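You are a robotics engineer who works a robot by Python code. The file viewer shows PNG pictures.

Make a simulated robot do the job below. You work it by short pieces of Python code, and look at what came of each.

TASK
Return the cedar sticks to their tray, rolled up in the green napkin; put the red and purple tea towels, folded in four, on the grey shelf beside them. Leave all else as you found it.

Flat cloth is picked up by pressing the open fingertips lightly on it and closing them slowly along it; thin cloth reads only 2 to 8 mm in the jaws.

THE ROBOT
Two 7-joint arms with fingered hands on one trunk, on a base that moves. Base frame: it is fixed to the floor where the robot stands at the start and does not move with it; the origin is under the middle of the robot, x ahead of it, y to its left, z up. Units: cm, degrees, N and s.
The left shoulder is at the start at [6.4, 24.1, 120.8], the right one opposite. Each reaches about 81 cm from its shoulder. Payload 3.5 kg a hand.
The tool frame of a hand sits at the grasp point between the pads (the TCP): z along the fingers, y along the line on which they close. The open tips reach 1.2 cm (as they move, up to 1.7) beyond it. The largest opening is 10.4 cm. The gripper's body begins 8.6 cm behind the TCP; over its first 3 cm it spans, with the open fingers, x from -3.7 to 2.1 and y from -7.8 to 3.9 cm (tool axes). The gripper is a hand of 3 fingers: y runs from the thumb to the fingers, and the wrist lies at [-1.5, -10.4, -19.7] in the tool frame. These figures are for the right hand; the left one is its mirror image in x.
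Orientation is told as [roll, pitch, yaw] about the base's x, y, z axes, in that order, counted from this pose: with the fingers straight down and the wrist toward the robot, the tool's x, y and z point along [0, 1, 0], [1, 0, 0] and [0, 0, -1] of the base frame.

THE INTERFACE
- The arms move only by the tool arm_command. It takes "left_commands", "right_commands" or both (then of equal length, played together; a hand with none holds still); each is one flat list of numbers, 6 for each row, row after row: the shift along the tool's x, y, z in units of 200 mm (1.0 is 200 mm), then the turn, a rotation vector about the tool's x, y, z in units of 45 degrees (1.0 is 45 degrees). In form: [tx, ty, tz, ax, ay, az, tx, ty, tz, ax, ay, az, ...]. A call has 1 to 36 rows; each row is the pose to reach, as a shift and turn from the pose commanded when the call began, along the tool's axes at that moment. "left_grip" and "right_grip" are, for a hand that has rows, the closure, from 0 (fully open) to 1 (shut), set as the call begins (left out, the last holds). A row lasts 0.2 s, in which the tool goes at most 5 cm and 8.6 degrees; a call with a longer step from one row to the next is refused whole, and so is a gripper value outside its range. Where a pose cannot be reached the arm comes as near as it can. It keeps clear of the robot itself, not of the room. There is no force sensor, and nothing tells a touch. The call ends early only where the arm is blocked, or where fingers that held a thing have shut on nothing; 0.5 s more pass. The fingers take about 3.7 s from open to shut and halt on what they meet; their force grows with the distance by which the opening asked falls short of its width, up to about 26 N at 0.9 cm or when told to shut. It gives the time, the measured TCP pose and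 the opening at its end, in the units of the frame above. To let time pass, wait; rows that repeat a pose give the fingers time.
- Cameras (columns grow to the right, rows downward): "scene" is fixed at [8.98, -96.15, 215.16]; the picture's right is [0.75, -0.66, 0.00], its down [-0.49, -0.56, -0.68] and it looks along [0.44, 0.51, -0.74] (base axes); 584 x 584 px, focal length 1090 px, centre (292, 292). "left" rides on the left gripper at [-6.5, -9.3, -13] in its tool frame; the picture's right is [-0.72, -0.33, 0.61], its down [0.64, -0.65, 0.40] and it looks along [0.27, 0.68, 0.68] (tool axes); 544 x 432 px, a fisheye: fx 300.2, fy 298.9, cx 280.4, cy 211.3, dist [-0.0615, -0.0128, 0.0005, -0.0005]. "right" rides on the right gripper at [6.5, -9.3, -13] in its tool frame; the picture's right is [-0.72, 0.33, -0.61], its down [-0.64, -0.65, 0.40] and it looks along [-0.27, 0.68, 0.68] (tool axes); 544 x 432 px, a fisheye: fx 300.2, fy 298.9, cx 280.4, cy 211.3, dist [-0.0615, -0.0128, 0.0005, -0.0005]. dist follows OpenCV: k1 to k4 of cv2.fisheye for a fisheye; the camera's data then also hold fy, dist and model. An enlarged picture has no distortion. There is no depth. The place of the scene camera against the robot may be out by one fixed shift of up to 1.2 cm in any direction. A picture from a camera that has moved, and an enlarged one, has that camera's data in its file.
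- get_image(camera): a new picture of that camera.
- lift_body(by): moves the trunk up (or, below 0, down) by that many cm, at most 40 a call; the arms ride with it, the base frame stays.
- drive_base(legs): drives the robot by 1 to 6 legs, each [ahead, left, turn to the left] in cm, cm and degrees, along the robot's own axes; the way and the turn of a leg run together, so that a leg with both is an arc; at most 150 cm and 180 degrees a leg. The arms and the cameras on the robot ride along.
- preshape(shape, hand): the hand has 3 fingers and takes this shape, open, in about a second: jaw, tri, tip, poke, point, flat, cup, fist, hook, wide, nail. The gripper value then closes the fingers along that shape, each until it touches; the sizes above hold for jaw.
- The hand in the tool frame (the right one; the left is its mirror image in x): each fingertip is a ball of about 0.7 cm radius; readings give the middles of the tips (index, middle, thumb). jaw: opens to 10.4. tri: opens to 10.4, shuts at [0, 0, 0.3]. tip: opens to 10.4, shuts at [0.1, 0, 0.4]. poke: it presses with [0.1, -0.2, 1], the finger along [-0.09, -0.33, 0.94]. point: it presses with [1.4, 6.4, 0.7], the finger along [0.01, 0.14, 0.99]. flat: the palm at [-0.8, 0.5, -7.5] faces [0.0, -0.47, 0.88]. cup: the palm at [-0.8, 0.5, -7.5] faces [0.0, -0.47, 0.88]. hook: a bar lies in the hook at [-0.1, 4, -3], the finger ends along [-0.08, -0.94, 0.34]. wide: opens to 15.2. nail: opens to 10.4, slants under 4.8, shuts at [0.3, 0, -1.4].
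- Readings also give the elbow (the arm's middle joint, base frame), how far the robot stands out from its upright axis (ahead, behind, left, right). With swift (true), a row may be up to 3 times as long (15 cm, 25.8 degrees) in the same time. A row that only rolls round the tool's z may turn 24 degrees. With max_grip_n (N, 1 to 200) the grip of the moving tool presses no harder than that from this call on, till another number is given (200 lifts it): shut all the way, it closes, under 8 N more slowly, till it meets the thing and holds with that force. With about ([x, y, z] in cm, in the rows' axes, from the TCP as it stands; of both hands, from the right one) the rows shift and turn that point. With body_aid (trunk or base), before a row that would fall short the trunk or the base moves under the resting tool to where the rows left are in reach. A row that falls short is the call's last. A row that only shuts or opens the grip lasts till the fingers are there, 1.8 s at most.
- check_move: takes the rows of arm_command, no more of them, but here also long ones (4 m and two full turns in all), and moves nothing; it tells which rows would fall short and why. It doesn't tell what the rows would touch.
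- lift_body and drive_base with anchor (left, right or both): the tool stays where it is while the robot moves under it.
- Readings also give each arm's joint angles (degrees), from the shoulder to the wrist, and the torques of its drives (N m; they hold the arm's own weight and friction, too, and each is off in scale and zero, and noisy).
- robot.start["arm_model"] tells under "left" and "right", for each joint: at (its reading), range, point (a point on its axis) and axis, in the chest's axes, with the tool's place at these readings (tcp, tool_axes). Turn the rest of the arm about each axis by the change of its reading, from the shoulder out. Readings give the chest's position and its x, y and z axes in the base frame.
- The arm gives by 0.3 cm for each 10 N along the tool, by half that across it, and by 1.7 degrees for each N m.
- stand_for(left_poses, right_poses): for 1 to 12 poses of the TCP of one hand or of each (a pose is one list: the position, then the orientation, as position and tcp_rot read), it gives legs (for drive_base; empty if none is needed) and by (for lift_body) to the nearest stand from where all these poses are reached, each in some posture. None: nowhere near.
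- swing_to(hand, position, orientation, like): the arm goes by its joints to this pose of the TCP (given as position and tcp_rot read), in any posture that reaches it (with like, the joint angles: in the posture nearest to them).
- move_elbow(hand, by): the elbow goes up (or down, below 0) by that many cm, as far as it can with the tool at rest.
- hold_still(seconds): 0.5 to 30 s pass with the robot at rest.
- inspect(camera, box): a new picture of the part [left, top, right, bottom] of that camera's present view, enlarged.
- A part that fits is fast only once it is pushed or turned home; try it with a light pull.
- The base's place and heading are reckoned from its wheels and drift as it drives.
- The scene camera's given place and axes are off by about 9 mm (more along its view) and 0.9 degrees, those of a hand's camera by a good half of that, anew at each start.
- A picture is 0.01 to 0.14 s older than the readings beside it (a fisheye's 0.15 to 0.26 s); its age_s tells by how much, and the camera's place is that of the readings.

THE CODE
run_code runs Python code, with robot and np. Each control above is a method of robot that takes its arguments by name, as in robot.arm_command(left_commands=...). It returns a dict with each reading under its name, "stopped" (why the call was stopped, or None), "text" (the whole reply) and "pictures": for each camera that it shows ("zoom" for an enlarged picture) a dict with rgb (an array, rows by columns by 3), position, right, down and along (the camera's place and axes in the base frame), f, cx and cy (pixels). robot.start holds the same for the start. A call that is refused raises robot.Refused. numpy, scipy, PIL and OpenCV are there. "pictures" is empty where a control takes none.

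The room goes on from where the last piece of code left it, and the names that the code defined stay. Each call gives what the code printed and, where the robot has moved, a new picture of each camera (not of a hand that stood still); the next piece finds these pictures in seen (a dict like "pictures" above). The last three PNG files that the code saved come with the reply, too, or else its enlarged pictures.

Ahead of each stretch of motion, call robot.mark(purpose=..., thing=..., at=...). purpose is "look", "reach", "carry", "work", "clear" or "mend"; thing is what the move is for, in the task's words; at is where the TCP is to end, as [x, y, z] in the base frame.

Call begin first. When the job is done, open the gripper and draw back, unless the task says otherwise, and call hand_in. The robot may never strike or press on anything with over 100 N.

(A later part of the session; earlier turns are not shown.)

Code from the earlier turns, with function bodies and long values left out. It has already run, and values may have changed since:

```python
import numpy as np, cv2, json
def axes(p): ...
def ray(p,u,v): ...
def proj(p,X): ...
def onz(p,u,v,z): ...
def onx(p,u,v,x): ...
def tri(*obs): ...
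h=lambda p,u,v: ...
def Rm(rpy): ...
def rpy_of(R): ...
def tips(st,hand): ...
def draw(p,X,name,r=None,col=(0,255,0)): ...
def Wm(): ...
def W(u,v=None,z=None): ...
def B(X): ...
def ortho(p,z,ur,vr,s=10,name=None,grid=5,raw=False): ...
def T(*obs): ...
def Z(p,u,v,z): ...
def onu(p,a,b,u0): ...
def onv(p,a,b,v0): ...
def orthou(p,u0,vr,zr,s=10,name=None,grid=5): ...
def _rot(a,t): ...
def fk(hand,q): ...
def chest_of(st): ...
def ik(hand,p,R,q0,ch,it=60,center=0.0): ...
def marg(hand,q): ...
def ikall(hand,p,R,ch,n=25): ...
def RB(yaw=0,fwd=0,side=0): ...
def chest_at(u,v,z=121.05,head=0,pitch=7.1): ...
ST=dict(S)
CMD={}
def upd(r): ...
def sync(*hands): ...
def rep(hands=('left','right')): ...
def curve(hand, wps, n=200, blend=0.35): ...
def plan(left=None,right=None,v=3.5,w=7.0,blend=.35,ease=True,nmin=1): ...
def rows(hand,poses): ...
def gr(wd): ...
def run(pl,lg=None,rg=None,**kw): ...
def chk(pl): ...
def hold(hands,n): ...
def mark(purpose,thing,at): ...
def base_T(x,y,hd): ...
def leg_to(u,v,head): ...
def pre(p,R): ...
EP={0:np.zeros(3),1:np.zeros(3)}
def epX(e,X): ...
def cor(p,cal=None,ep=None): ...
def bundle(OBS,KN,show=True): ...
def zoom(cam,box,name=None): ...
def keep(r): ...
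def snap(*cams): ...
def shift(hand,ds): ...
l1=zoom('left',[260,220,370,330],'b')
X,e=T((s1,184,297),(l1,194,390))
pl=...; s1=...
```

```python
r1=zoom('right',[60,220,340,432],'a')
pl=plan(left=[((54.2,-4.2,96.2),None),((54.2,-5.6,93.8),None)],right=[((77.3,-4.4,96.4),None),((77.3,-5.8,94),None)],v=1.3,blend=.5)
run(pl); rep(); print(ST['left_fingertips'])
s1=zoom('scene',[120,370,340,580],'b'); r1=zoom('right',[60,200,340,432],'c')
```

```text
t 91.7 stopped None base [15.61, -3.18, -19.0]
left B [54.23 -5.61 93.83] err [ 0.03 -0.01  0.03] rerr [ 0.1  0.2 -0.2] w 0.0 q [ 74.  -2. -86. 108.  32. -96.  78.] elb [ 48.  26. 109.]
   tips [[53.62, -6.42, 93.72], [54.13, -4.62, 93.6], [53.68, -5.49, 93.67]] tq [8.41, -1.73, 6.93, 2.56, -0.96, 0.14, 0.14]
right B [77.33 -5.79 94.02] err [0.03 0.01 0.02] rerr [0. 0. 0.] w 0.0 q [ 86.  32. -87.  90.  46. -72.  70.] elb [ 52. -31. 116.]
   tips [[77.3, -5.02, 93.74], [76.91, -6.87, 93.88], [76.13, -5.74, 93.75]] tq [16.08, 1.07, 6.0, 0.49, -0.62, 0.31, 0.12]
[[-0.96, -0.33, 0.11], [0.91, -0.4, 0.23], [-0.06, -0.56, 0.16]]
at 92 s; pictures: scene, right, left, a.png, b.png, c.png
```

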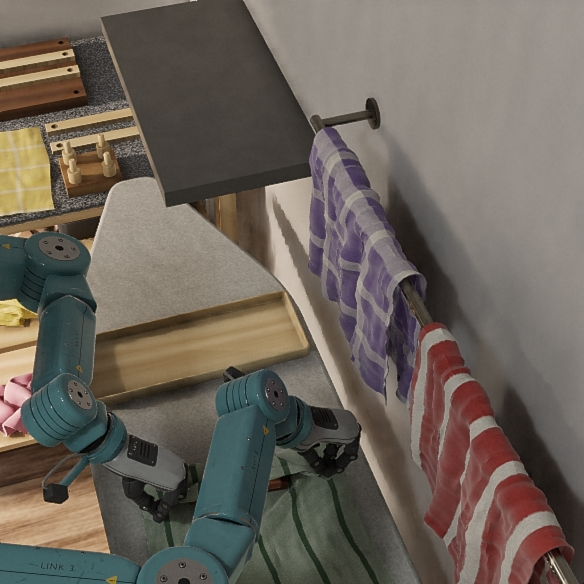

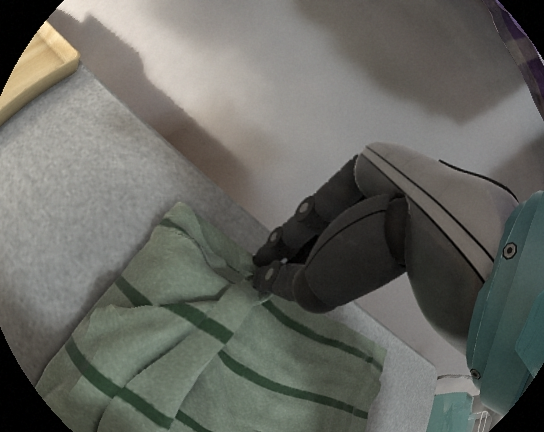

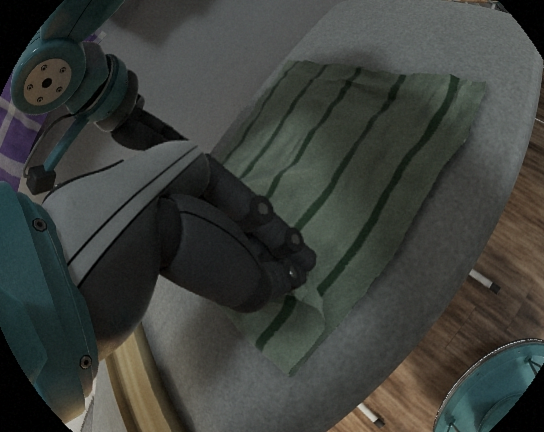

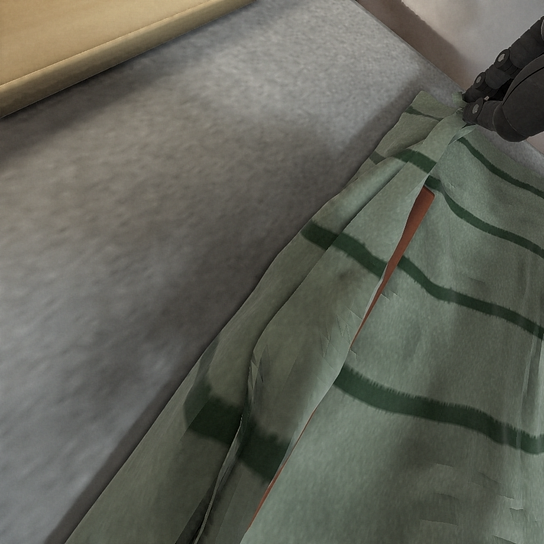

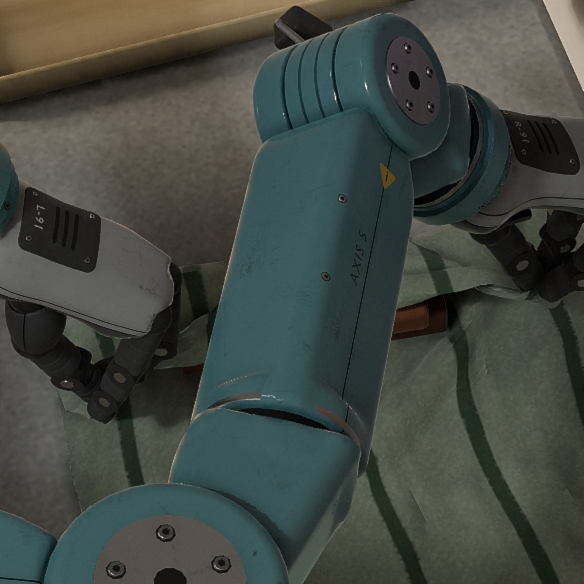

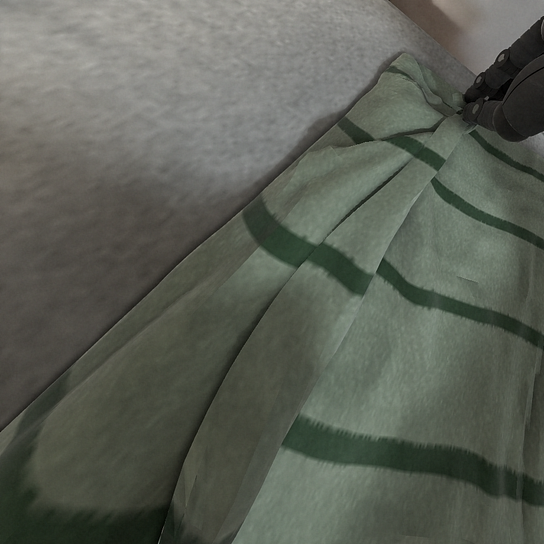

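```python
pl=plan(left=[((53.8,-7.0,91.8),None),((53.8,-6.3,90.2),None)],right=[((77.6,-7.3,91.8),None),((77.6,-6.6,90.2),None)],v=1.0,blend=.5)
run(pl); rep(); print(ST['left_fingertips'])
s1=zoom('scene',[120,400,340,584],'b'); r1=zoom('right',[60,170,340,432],'c'); l1=zoom('left',[200,150,420,400],'a')
```

```text
t 93.2 stopped None base [15.61, -3.18, -19.0]
left B [53.86 -6.33 90.19] err [ 0.06 -0.03 -0.01] rerr [ 0.   0.1 -0.2] w 0.0 q [ 72.  -3. -92. 105.  29. -91.  82.] elb [ 48.  26. 108.]
   tips [[53.25, -7.14, 90.08], [53.76, -5.34, 89.96], [53.31, -6.22, 90.03]] tq [8.57, -1.85, 6.68, 2.99, -0.91, 0.15, 0.17]
right B [77.6  -6.53 90.16] err [-0.    0.07 -0.04] rerr [-0.   0.1  0. ] w 0.0 q [ 82.  32. -88.  88.  42. -68.  71.] elb [ 52. -31. 114.]
   tips [[77.57, -5.76, 89.88], [77.18, -7.61, 90.02], [76.4, -6.48, 89.89]] tq [15.9, 0.64, 5.99, 0.44, -0.64, 0.33, 0.12]
[[-0.96, -0.33, 0.11], [0.91, -0.4, 0.23], [-0.06, -0.56, 0.16]]
at 93 s; pictures: scene, right, left, b.png, c.png, a.png
```

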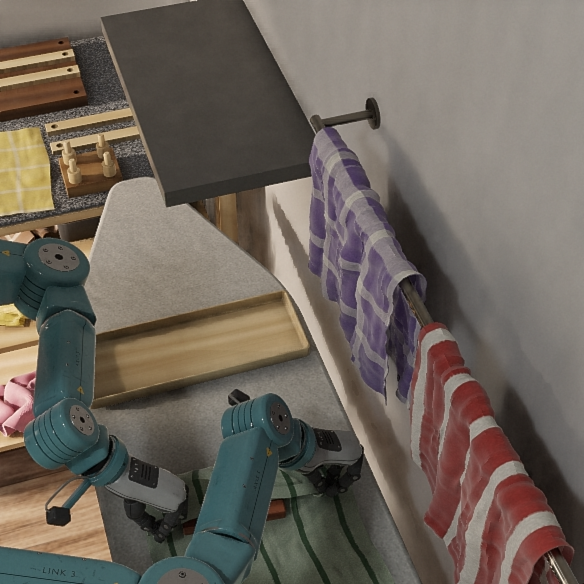

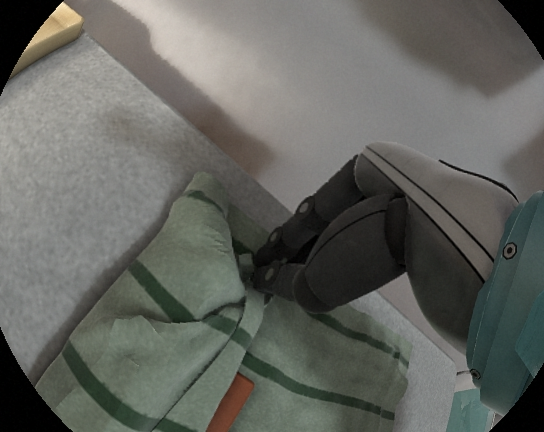

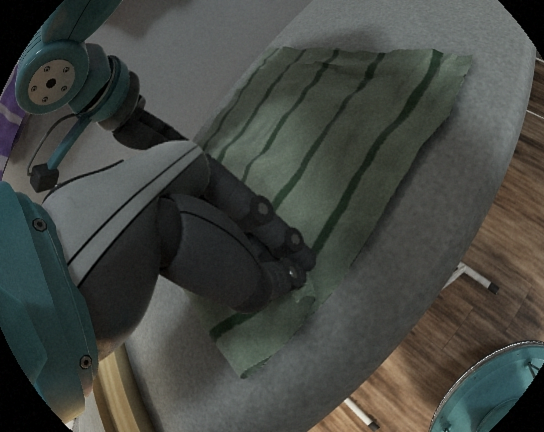

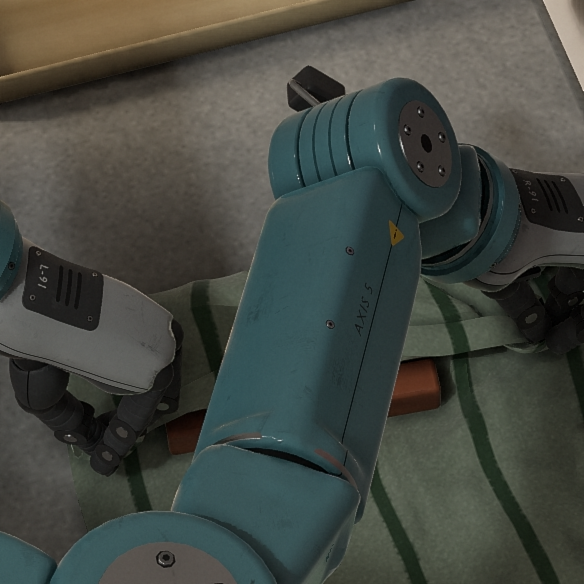

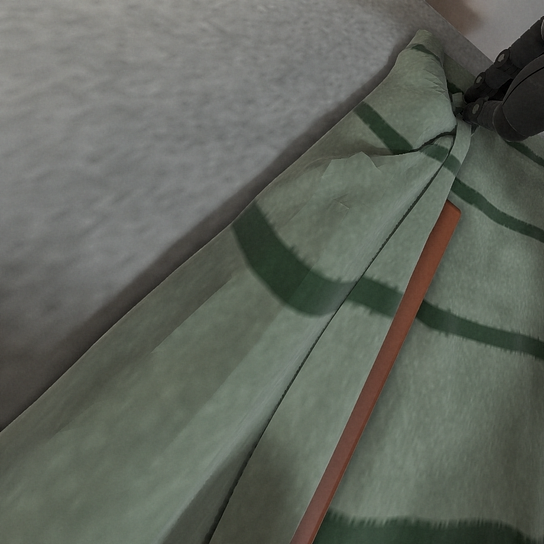

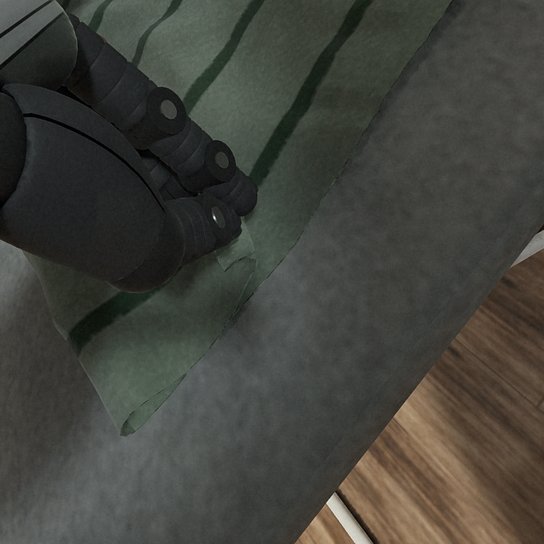

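```python
print('bottom',Z(s1,171,454,88.25),Z(s1,441,406,88.25),'top',Z(s1,432,360,90.1),Z(s1,440,388,90.1))
print(T((s1,439,388),(r1,461,210)),T((s1,432,360),(r1,447,202)))
V=snap(); ortho(V['right'],90.1,(50,86),(-16,10),22,'a',grid=2); ortho(V['scene'],90.1,(50,86),(-16,10),22,'b',grid=2); s2=zoom('scene',[240,455,340,555],'c')
```

```text
bottom [56.58 -6.7  88.25] [70.39 -8.35 88.25] top [70.44 -6.73 90.1 ] [70.32 -8.43 90.1 ]
(array([70.45, -8.27, 89.89]), array([0.14, 0.14])) (array([70.43, -6.91, 90.41]), array([0.04, 0.04]))
at 93 s; pictures: a.png, b.png, c.png
```

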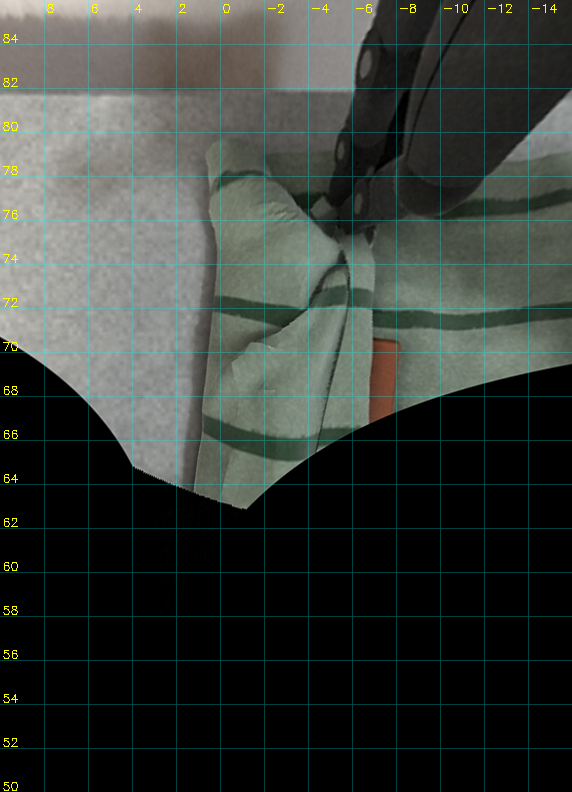

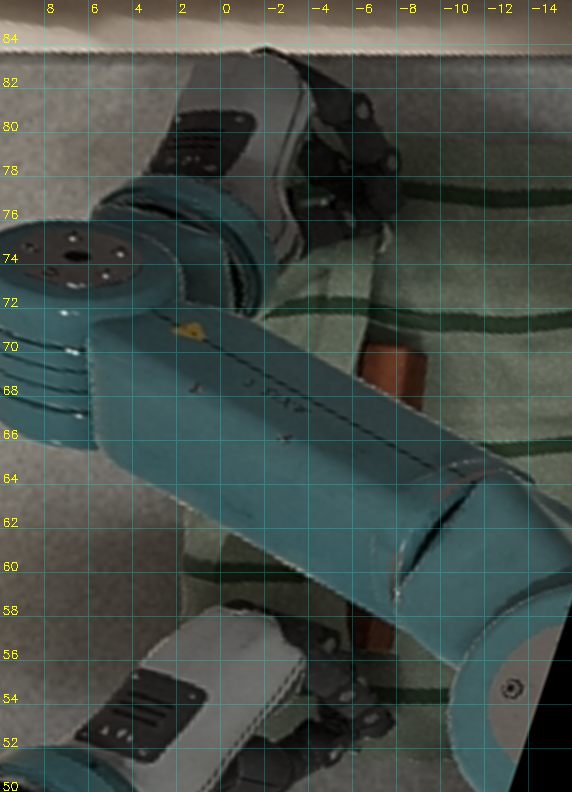

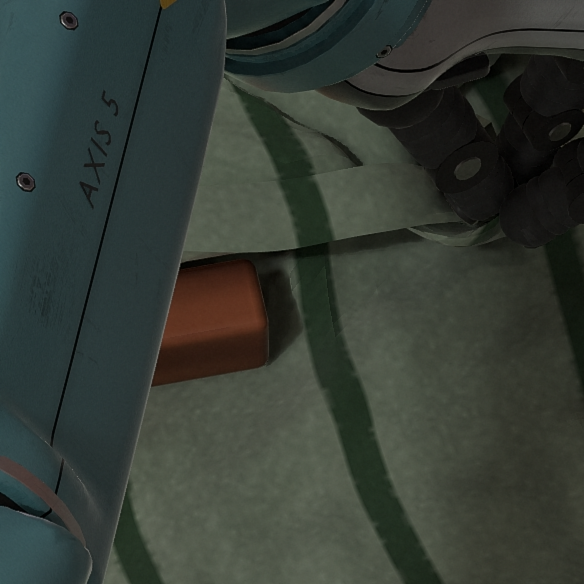

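```python
mark('clear','green napkin',(77,-22,97))
pl=plan(left=[((53.7,-6.6,93.5),None),((59.5,-10.5,96.5),RB(-10,0))],right=[((77.6,-7.0,93.5),None),((77,-21,97),RB(0,0))],v=2.6,blend=.4)
for hnd in pl: pl[hnd]=[CMD[hnd]]*4+pl[hnd]
run(pl,lg=3.0,rg=3.0); rep()
s1=zoom('scene',[120,400,360,584],'a'); r1=zoom('right',[0,120,300,420],'b'); l1=zoom('left',[100,200,400,432],'c')
```

```text
t 96.9 stopped None base [15.61, -3.18, -19.0]
left B [ 59.57 -10.47  96.55] err [0.07 0.03 0.05] rerr [0.1 0.2 0. ] w 3.06 q [ 85. -13. -88.  87.  42. -90.  83.] elb [ 49.  21. 115.]
   tips [[61.66, -11.46, 96.14], [61.96, -9.76, 96.13], [57.25, -10.05, 96.22]] tq [9.86, -1.34, 6.9, 1.86, -0.86, 0.12, 0.14]
right B [ 76.94 -21.02  96.98] err [-0.06 -0.02 -0.02] rerr [-0.1  0.1 -0. ] w 3.02 q [ 87.  55. -84.  98.  55. -65.  55.] elb [ 46. -41. 118.]
   tips [[79.22, -20.43, 96.64], [79.15, -22.04, 96.6], [74.64, -21.07, 96.67]] tq [14.73, 0.86, 6.53, 0.25, -0.35, 0.49, 0.07]
at 97 s; pictures: scene, right, left, a.png, b.png, c.png
```

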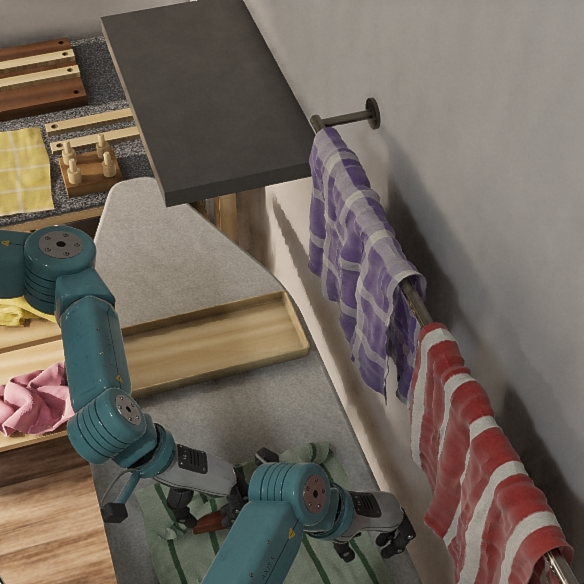

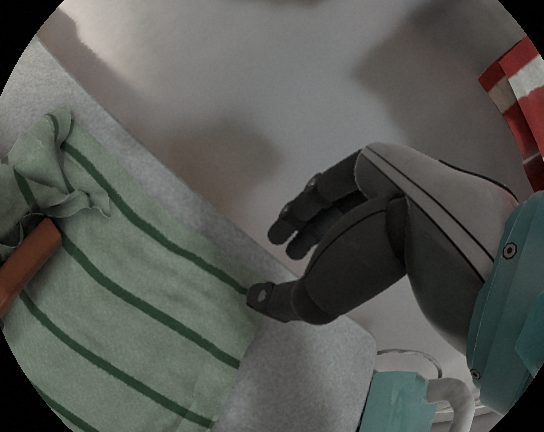

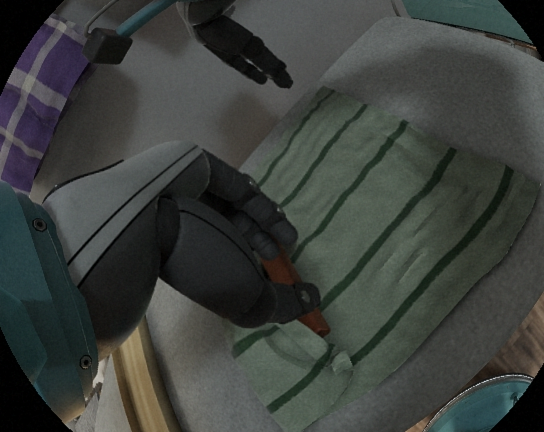

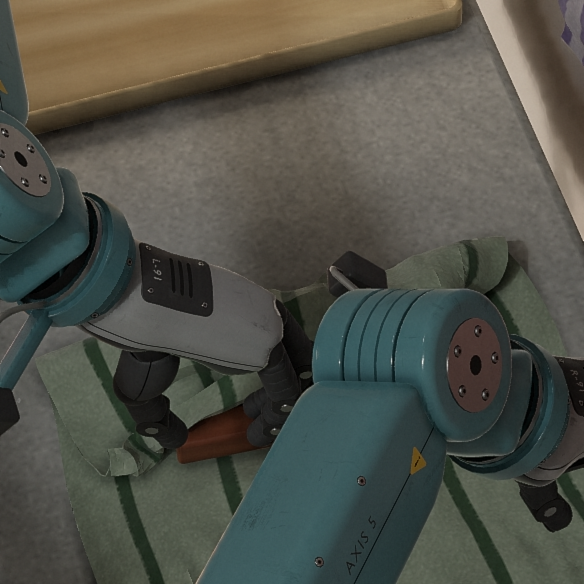

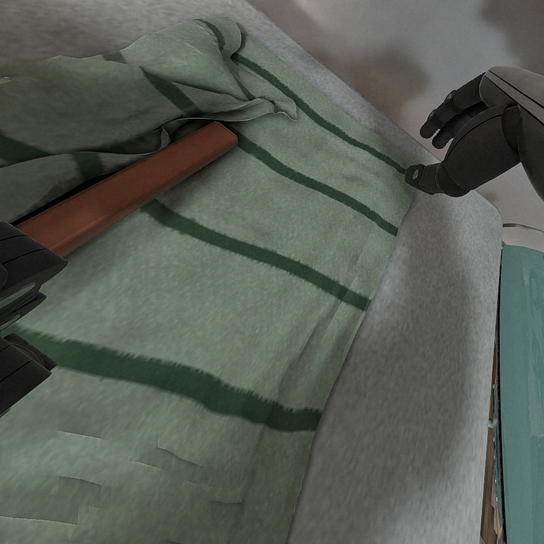

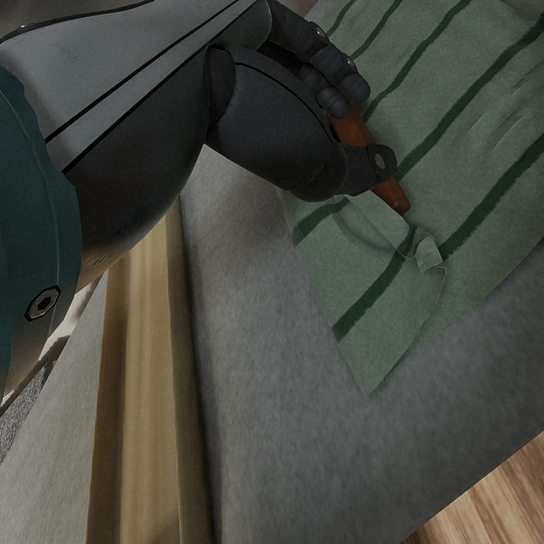

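```python
r1=zoom('right',[0,170,130,330],'a'); l1=zoom('left',[220,230,370,410],'b')
V=snap(); ortho(V['right'],90.1,(50,86),(-32,8),20,'c',grid=2);
```

```text
at 97 s; pictures: a.png, b.png, c.png
```

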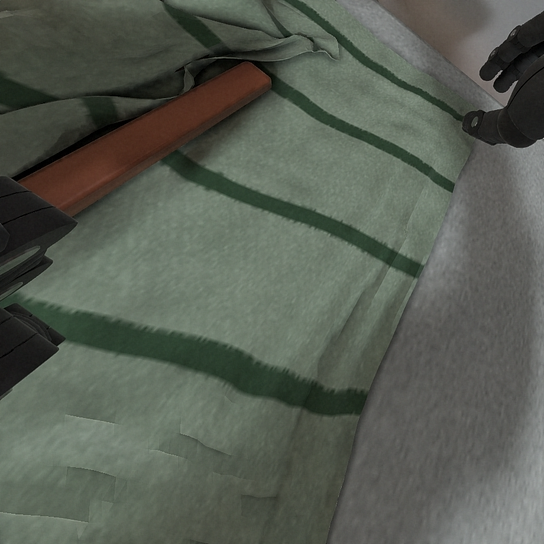

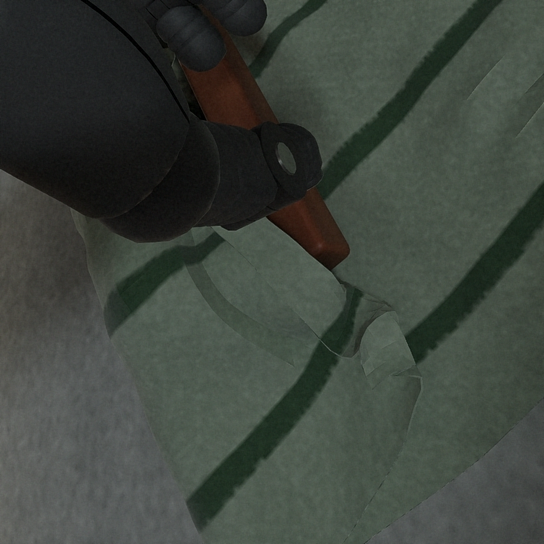

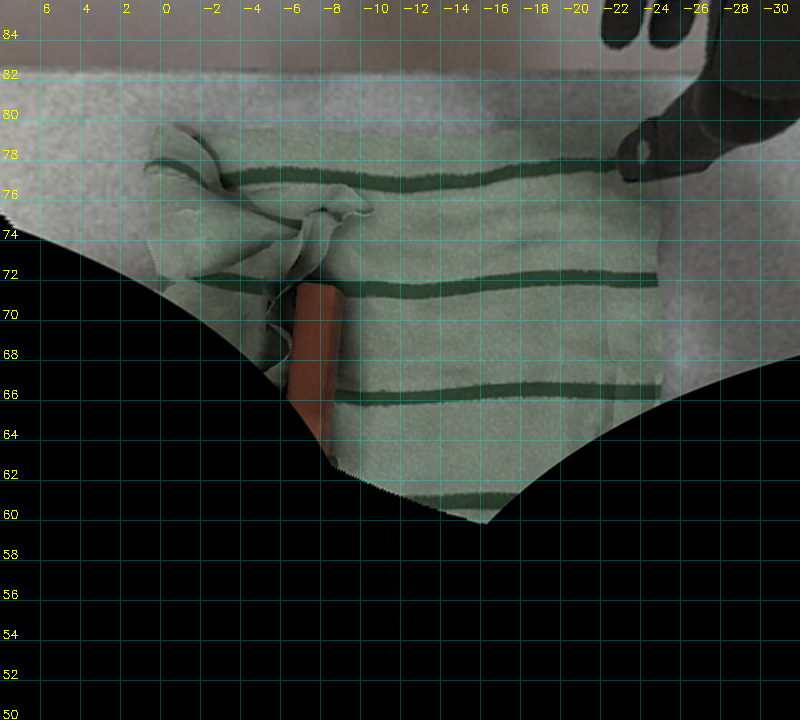

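```python
print(Z(l1,350,250,90.1),Z(l1,316,249,90.1),Z(r1,271,81,90.1),Z(r1,246,62,90.1))
mark('mend','cedar sticks',(64.5,-7.0,89.65))
pl=plan(left=[((64.5,-11.2,93),RB(-11,0)),((64.5,-11.0,89.65),None)],right=[((77.2,-25,95),None),((77.3,-25.2,94),None)],v=1.7,blend=.4); chk(pl)
```

```text
[57.38 -7.77 90.1 ] [58.16 -6.85 90.1 ] [71.6  -8.88 90.1 ] [71.77 -7.01 90.1 ]
every row is in reach
left fingertips at the last pose, as now bent (base frame): [[56.0, -38.1, 89.3], [56.9, -36.7, 89.3], [52.6, -35.0, 89.4]]
right fingertips at the last pose, as now bent (base frame): [[62.6, -54.8, 93.6], [61.9, -56.4, 93.6], [58.3, -53.5, 93.7]]
at 97 s; pictures: scene
```

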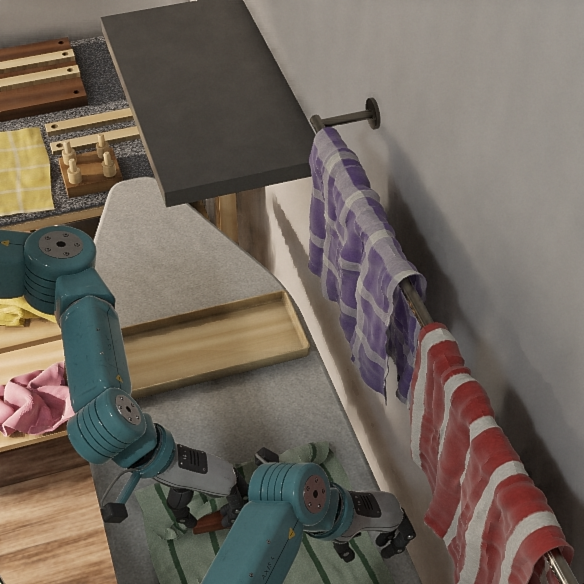

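```python
run(pl,lg=5.6,rg=3.4)
pl=plan(left=[((64.5,-7.4,89.6),None)],v=.7)
run(pl); rep()
s1=zoom('scene',[120,400,360,584],'a'); r1=zoom('right',[0,100,200,330],'b'); l1=zoom('left',[170,150,400,432],'c')
```

```text
t 100.4 stopped None base [15.61, -3.18, -19.0]
left B [64.53 -7.38 89.62] err [0.03 0.02 0.02] rerr [-0.2  0.1  0.1] w 5.44 q [ 80.  -8. -93.  80.  36. -77.  78.] elb [ 49.  23. 112.]
   tips [[67.88, -8.58, 89.23], [68.18, -7.05, 89.18], [60.98, -6.7, 89.22]] tq [10.97, -1.51, 6.88, 2.12, -0.79, -0.02, 0.14]
right B [ 77.34 -25.23  93.97] err [ 0.04 -0.03 -0.03] rerr [-0.1 -0.   0. ] w 3.34 q [ 83.  58. -84.  94.  55. -58.  50.] elb [ 44. -43. 117.]
   tips [[79.79, -24.61, 93.58], [79.67, -26.28, 93.62], [74.89, -25.18, 93.71]] tq [13.83, 2.06, 6.15, 0.23, -0.37, 0.51, 0.13]
at 101 s; pictures: scene, right, left, a.png, b.png, c.png
```

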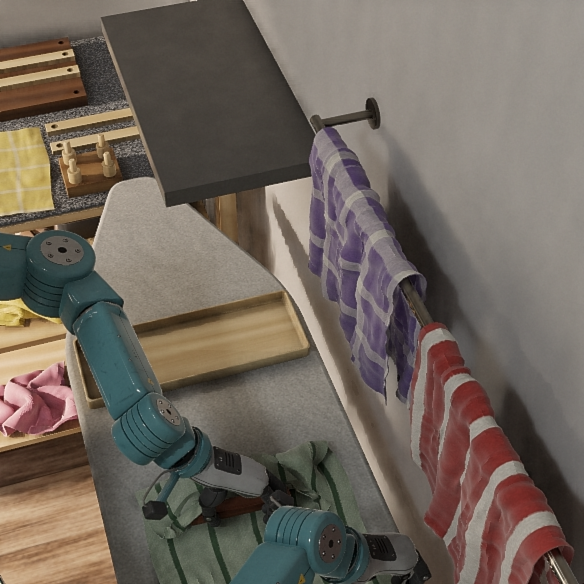

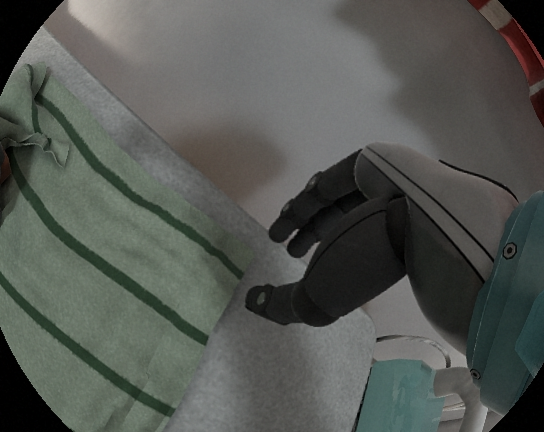

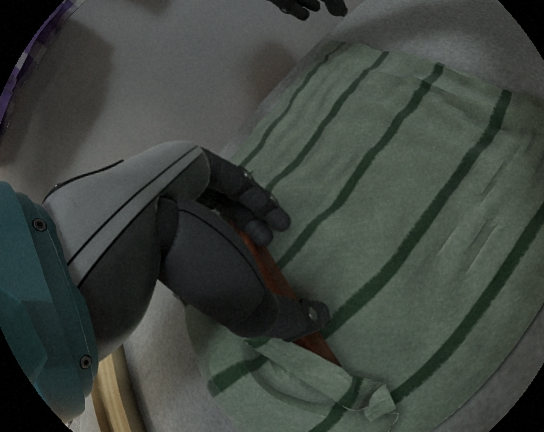

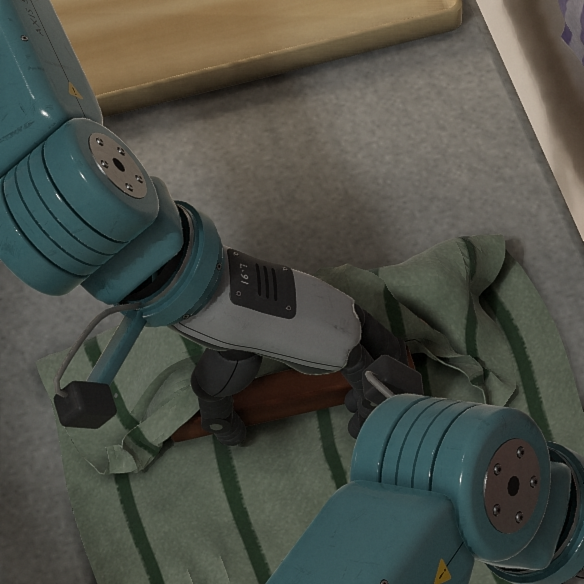

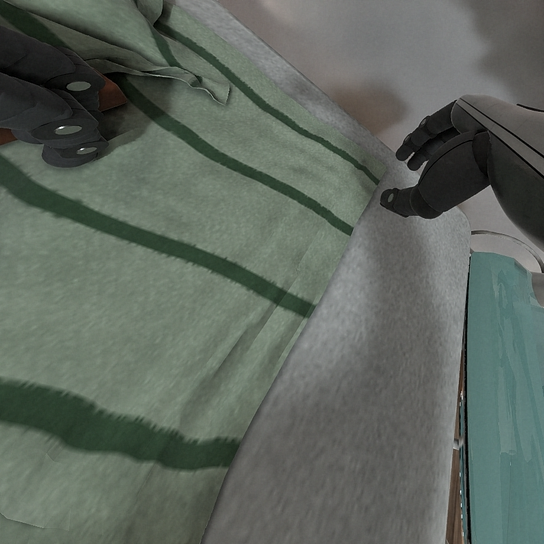

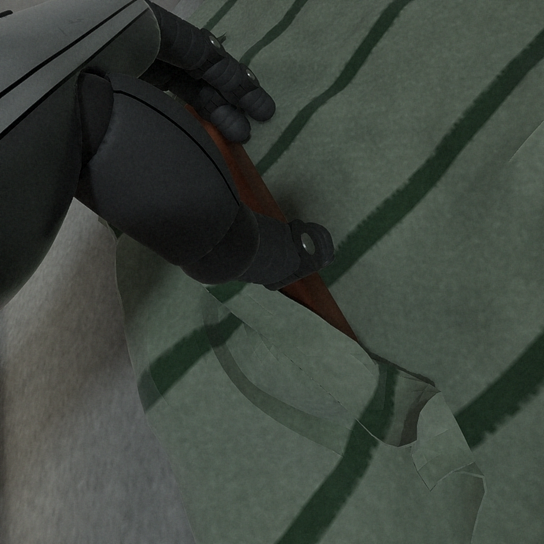

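```python
V=snap(); ortho(V['right'],88.25,(46,86),(-34,6),20,'a',grid=2); ortho(V['left'],88.25,(46,86),(-34,6),20,'b',grid=2)
poses=[('tailL','left',(54,-25.5,89),RB(0,0)),('tailR','right',(78,-25,89),RB(0,0)),('topL','left',(54.5,-6,108),RB(-20,0)),('topR','right',(76.5,-6,108),RB(0,0)),
('endL','left',(54.5,10,90),RB(-25,0)),('endR','right',(77,10,90),RB(20,0))]
print([p[0] for p in poses])
for hd in (-5,0,5):
 for u in (16,):
  for v in (-12,-9,-6,-3):
    ch=chest_at(u,v,121,hd); row=[]
    for nm,hand,p,R in poses:
        q,e,P=ik(hand,W(p),R,ST[hand+'_joint angles'],ch,60,.3); row.append(f'{marg(hand,q):3.0f}/{q[3]:3.0f}' if e<.1 else f'  x{e:4.1f}')
    print(hd,u,v,' '.join(row))
```

```text
['tailL', 'tailR', 'topL', 'topR', 'endL', 'endR']
-5 16 -12  16/ 99  41/ 74   4/140  11/ 52   2/142   x29.7
-5 16 -9  11/ 92  45/ 76   7/137  17/ 60   1/143   x26.3
-5 16 -6   5/ 83  49/ 77  11/133  23/ 66   1/143   x21.3
-5 16 -3   x 0.5  53/ 77  16/128  29/ 71   2/142   x 8.4
0 16 -12  11/ 95  47/ 81   8/136  20/ 62   6/138   x23.2
0 16 -9   6/ 87  49/ 83  12/132  26/ 69   5/139   x19.8
0 16 -6   0/ 78  50/ 84  16/128  32/ 74   5/139   x 6.2
0 16 -3   x 6.2  52/ 84  20/124  35/ 79   6/138   7/ 38
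5 16 -12   7/ 90  46/ 88  13/131  28/ 71  10/134   x 7.7
5 16 -9   1/ 82  48/ 90  16/128  33/ 77   9/135   x 4.3
5 16 -6   x 4.9  50/ 91  20/124  33/ 82  10/134   9/ 40
5 16 -3   x11.5  52/ 91  25/119  34/ 86  11/133  17/ 52
at 101 s; pictures: a.png, b.png
```

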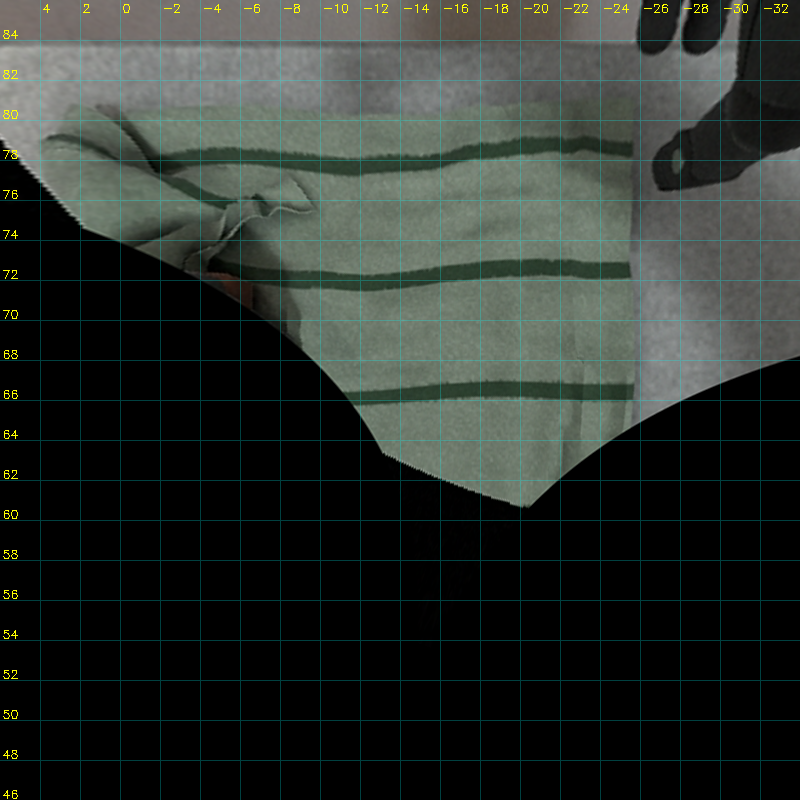

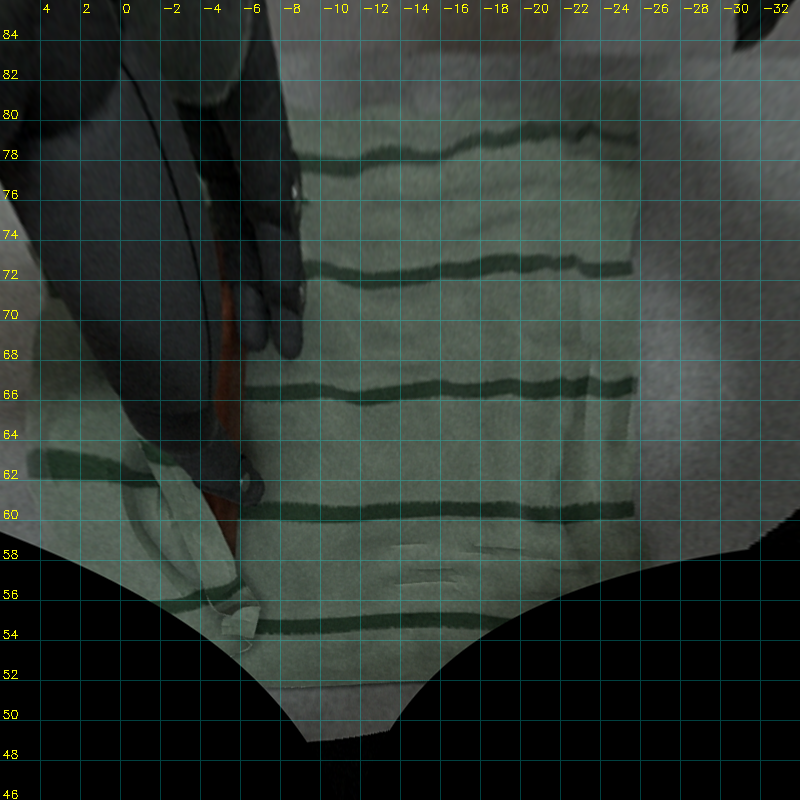

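```python
mark('reach','green napkin',(55.1,-25,89.05))
pl=plan(left=[((64,-8.8,91),None),((57,-12,95),RB(-3,1))],v=2.5); run(pl,lg=3.6)
x,y,hd=ST['robot x, y, heading']
lg=leg_to(16,-8.5,0); print(lg)
def arc_leg(u,v,head):
    d=leg_to(u,v,head); a=np.radians(d[2])
    if abs(a)<1e-4: return d
    M=np.array([[np.sin(a),-(1-np.cos(a))],[1-np.cos(a),np.sin(a)]])/a
    s=np.linalg.solve(M,d[:2]); return [float(s[0]),float(s[1]),d[2]]
r=robot.drive_base(legs=[arc_leg(16,-8.5,0)],anchor='right'); upd(r); sync(); rep(); CUR=3; EP[3]=np.zeros(3)
print(B([*ST['robot x, y, heading'][:2],0]))
V=snap(); ortho(V['right'],88.25,(46,86),(-34,6),20,'a',grid=2); ortho(V['left'],88.25,(46,86),(-34,6),20,'b',grid=2); s1=zoom('scene',[120,400,360,584],'c')
```

```text
[-0.6060155259222493, -11.940772319957329, -5.0]
t 105.2 stopped None base [11.11, -14.05, -24.0]
left B [ 56.   -27.01  95.  ] err [0. 0. 0.] rerr [0. 0. 0.] w 3.65 q [ 82. -18. -90.  86.  37. -96.  92.] elb [ 49.   4. 114.]
   tips [[58.3, -27.96, 94.59], [58.63, -26.27, 94.59], [53.38, -26.67, 94.65]] tq [8.74, -1.82, 6.86, 1.99, -0.97, 0.04, 0.14]
right B [ 77.32 -24.74  93.97] err [0. 0. 0.] rerr [0. 0. 0.] w 3.34 q [ 85.  35. -86.  90.  48. -67.  62.] elb [ 48. -47. 116.]
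   tips [[79.77, -24.13, 93.57], [79.64, -25.8, 93.62], [74.87, -24.68, 93.71]] tq [16.02, 0.75, 5.74, 0.58, -0.48, 0.41, 0.12]
[15.86 -8.32  0.  ]
at 105 s; pictures: scene, right, left, a.png, b.png, c.png
```

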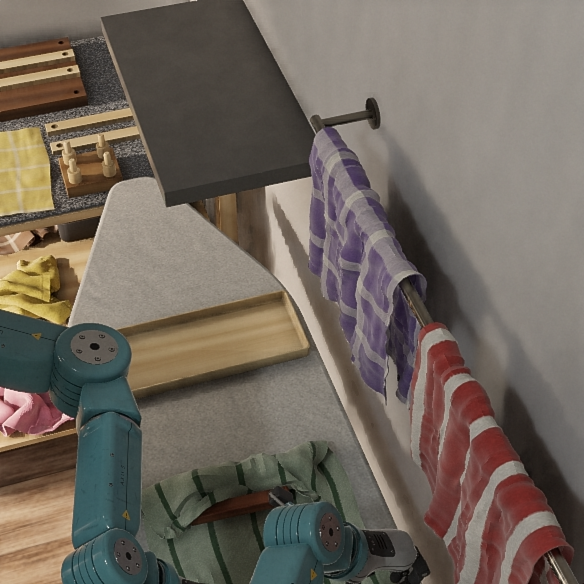

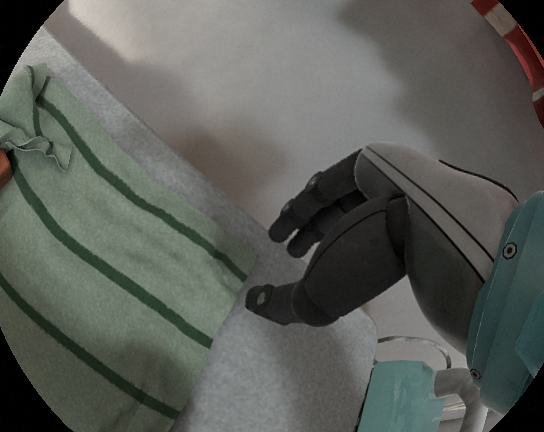

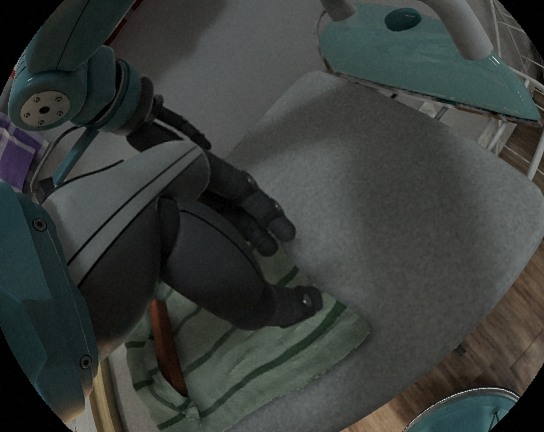

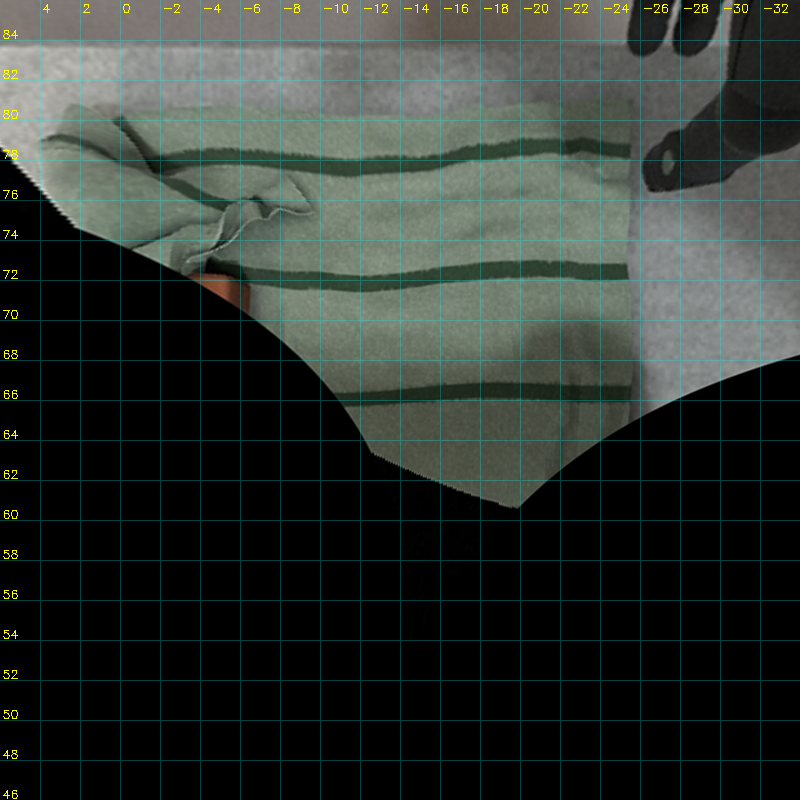

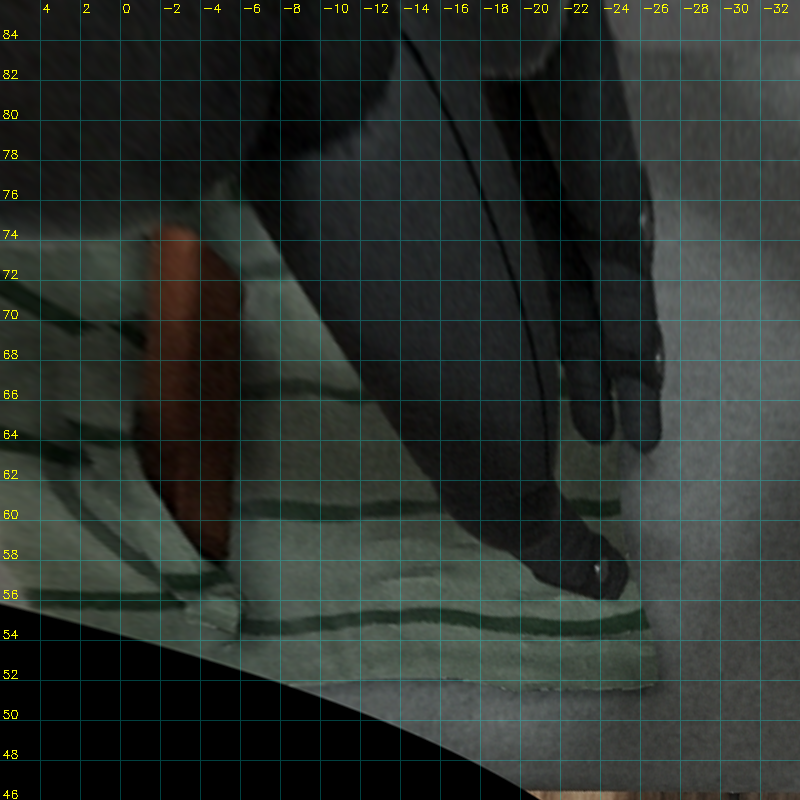

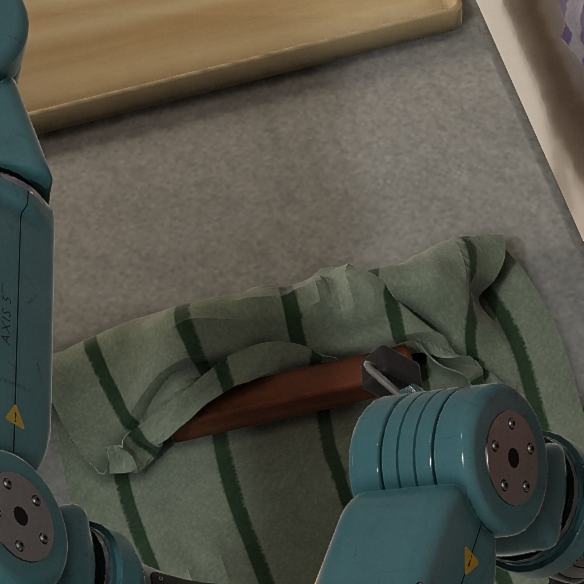

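```python
pl=plan(left=[((54.9,-24.6,91.5),RB(2,1.5)),((54.9,-24.6,89.0),None)],right=[((77.7,-24.1,91.5),RB(0,1.5)),((77.7,-24.1,89.02),None)],v=1.5,blend=.4)
run(pl,lg=3.7,rg=3.7); rep(); print(ST['left_fingertips'],ST['right_fingertips'])
l1=zoom('left',[220,180,380,360],'a'); r1=zoom('right',[190,180,350,360],'b')
```

```text
t 106.9 stopped None base [11.1, -14.06, -24.0]
left B [ 54.84 -24.66  89.18] err [-0.06 -0.06  0.18] rerr [-0.  -0.1  0.1] w 3.78 q [  72.  -17.  -94.   86.   29. -101.  101.] elb [ 48.   4. 109.]
   tips [[57.28, -25.19, 88.79], [57.3, -23.46, 88.79], [52.2, -24.71, 88.98]] tq [7.26, -2.59, 5.99, 2.25, -0.6, -0.09, 0.07]
right B [ 77.72 -24.1   89.27] err [ 0.02 -0.    0.25] rerr [ 0.1 -0.1 -0.2] w 3.65 q [ 80.  33. -87.  86.  42. -62.  64.] elb [ 48. -46. 113.]
   tips [[80.34, -23.51, 88.92], [80.23, -25.14, 88.96], [75.09, -24.21, 88.87]] tq [13.9, 0.83, 4.24, 0.32, -0.08, 0.14, 0.02]
[[-0.61, 2.41, 0.45], [1.11, 2.49, 0.45], [0.03, -2.64, 0.13]] [[0.58, 2.61, 0.41], [-1.05, 2.5, 0.37], [-0.1, -2.64, 0.34]]
at 107 s; pictures: scene, right, left, a.png, b.png
```

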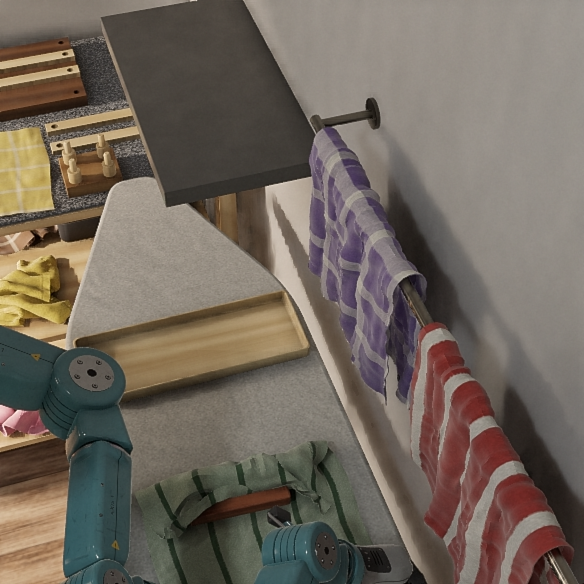

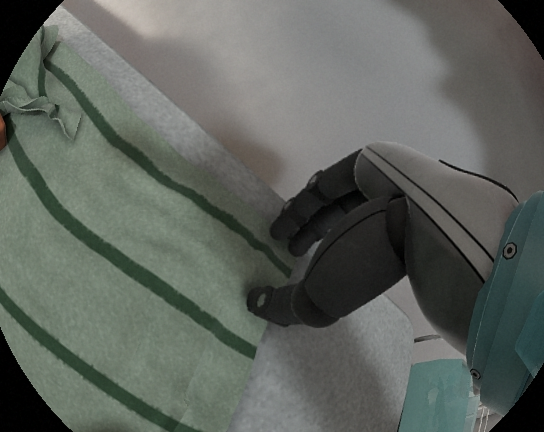

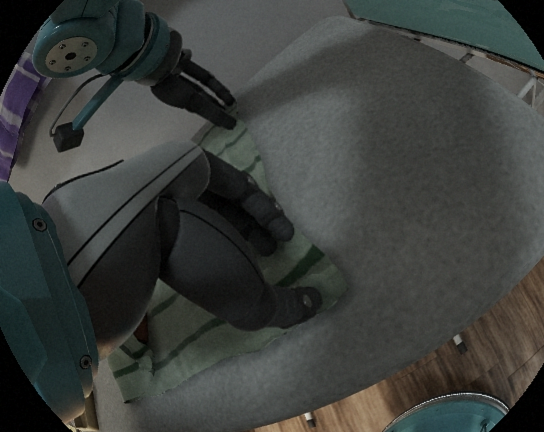

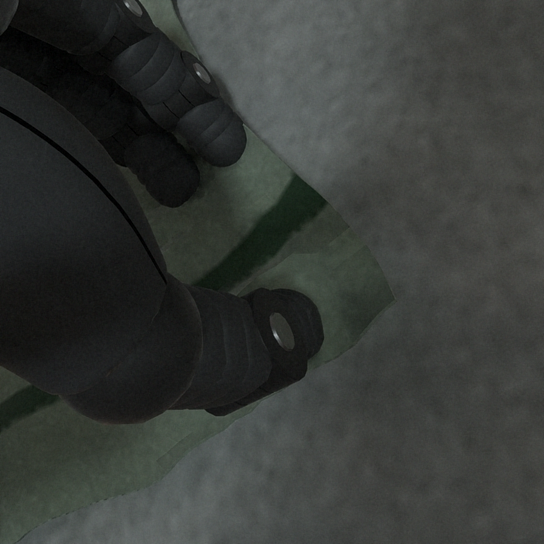

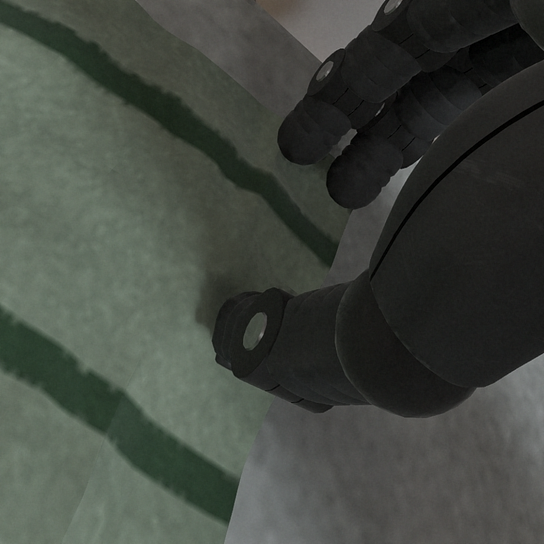

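```python
pl={'left':[(W(54.9+min(1.3,.2*(i+1)),-24.6,88.96),RB(2,3)) for i in range(9)],'right':[(W(77.7-min(1.3,.2*(i+1)),-24.1,88.96),RB(0,.8)) for i in range(9)]}
run(pl,lg=0,rg=0); rep(); print(ST['left_fingertips'],ST['right_fingertips'])
l1=zoom('left',[220,180,380,360],'a'); r1=zoom('right',[190,180,350,360],'b')
```

```text
t 109.2 stopped None base [11.1, -14.06, -24.0]
left B [ 55.97 -24.7   89.18] err [-0.23 -0.1   0.22] rerr [0.4 0.1 0.2] w 0.26 q [  73.  -17.  -94.   84.   28. -100.  100.] elb [ 48.   4. 109.]
   tips [[55.46, -25.24, 89.07], [55.86, -23.57, 88.91], [54.18, -24.75, 88.87]] tq [7.54, -2.08, 5.65, 1.43, -1.02, -0.06, 0.15]
right B [ 76.35 -24.06  89.27] err [-0.05  0.04  0.31] rerr [-0.2  0.1 -0.2] w 0.0 q [ 80.  34. -87.  90.  41. -64.  66.] elb [ 48. -47. 113.]
   tips [[76.49, -23.19, 88.9], [76.13, -25.34, 88.95], [75.53, -24.17, 88.97]] tq [13.08, 0.96, 4.03, -0.14, -0.54, 0.2, 0.09]
[[-0.52, -0.53, 0.09], [1.13, -0.08, 0.27], [0.01, -1.8, 0.23]] [[0.87, 0.14, 0.37], [-1.28, -0.23, 0.31], [-0.11, -0.82, 0.29]]
at 109 s; pictures: scene, right, left, a.png, b.png
```

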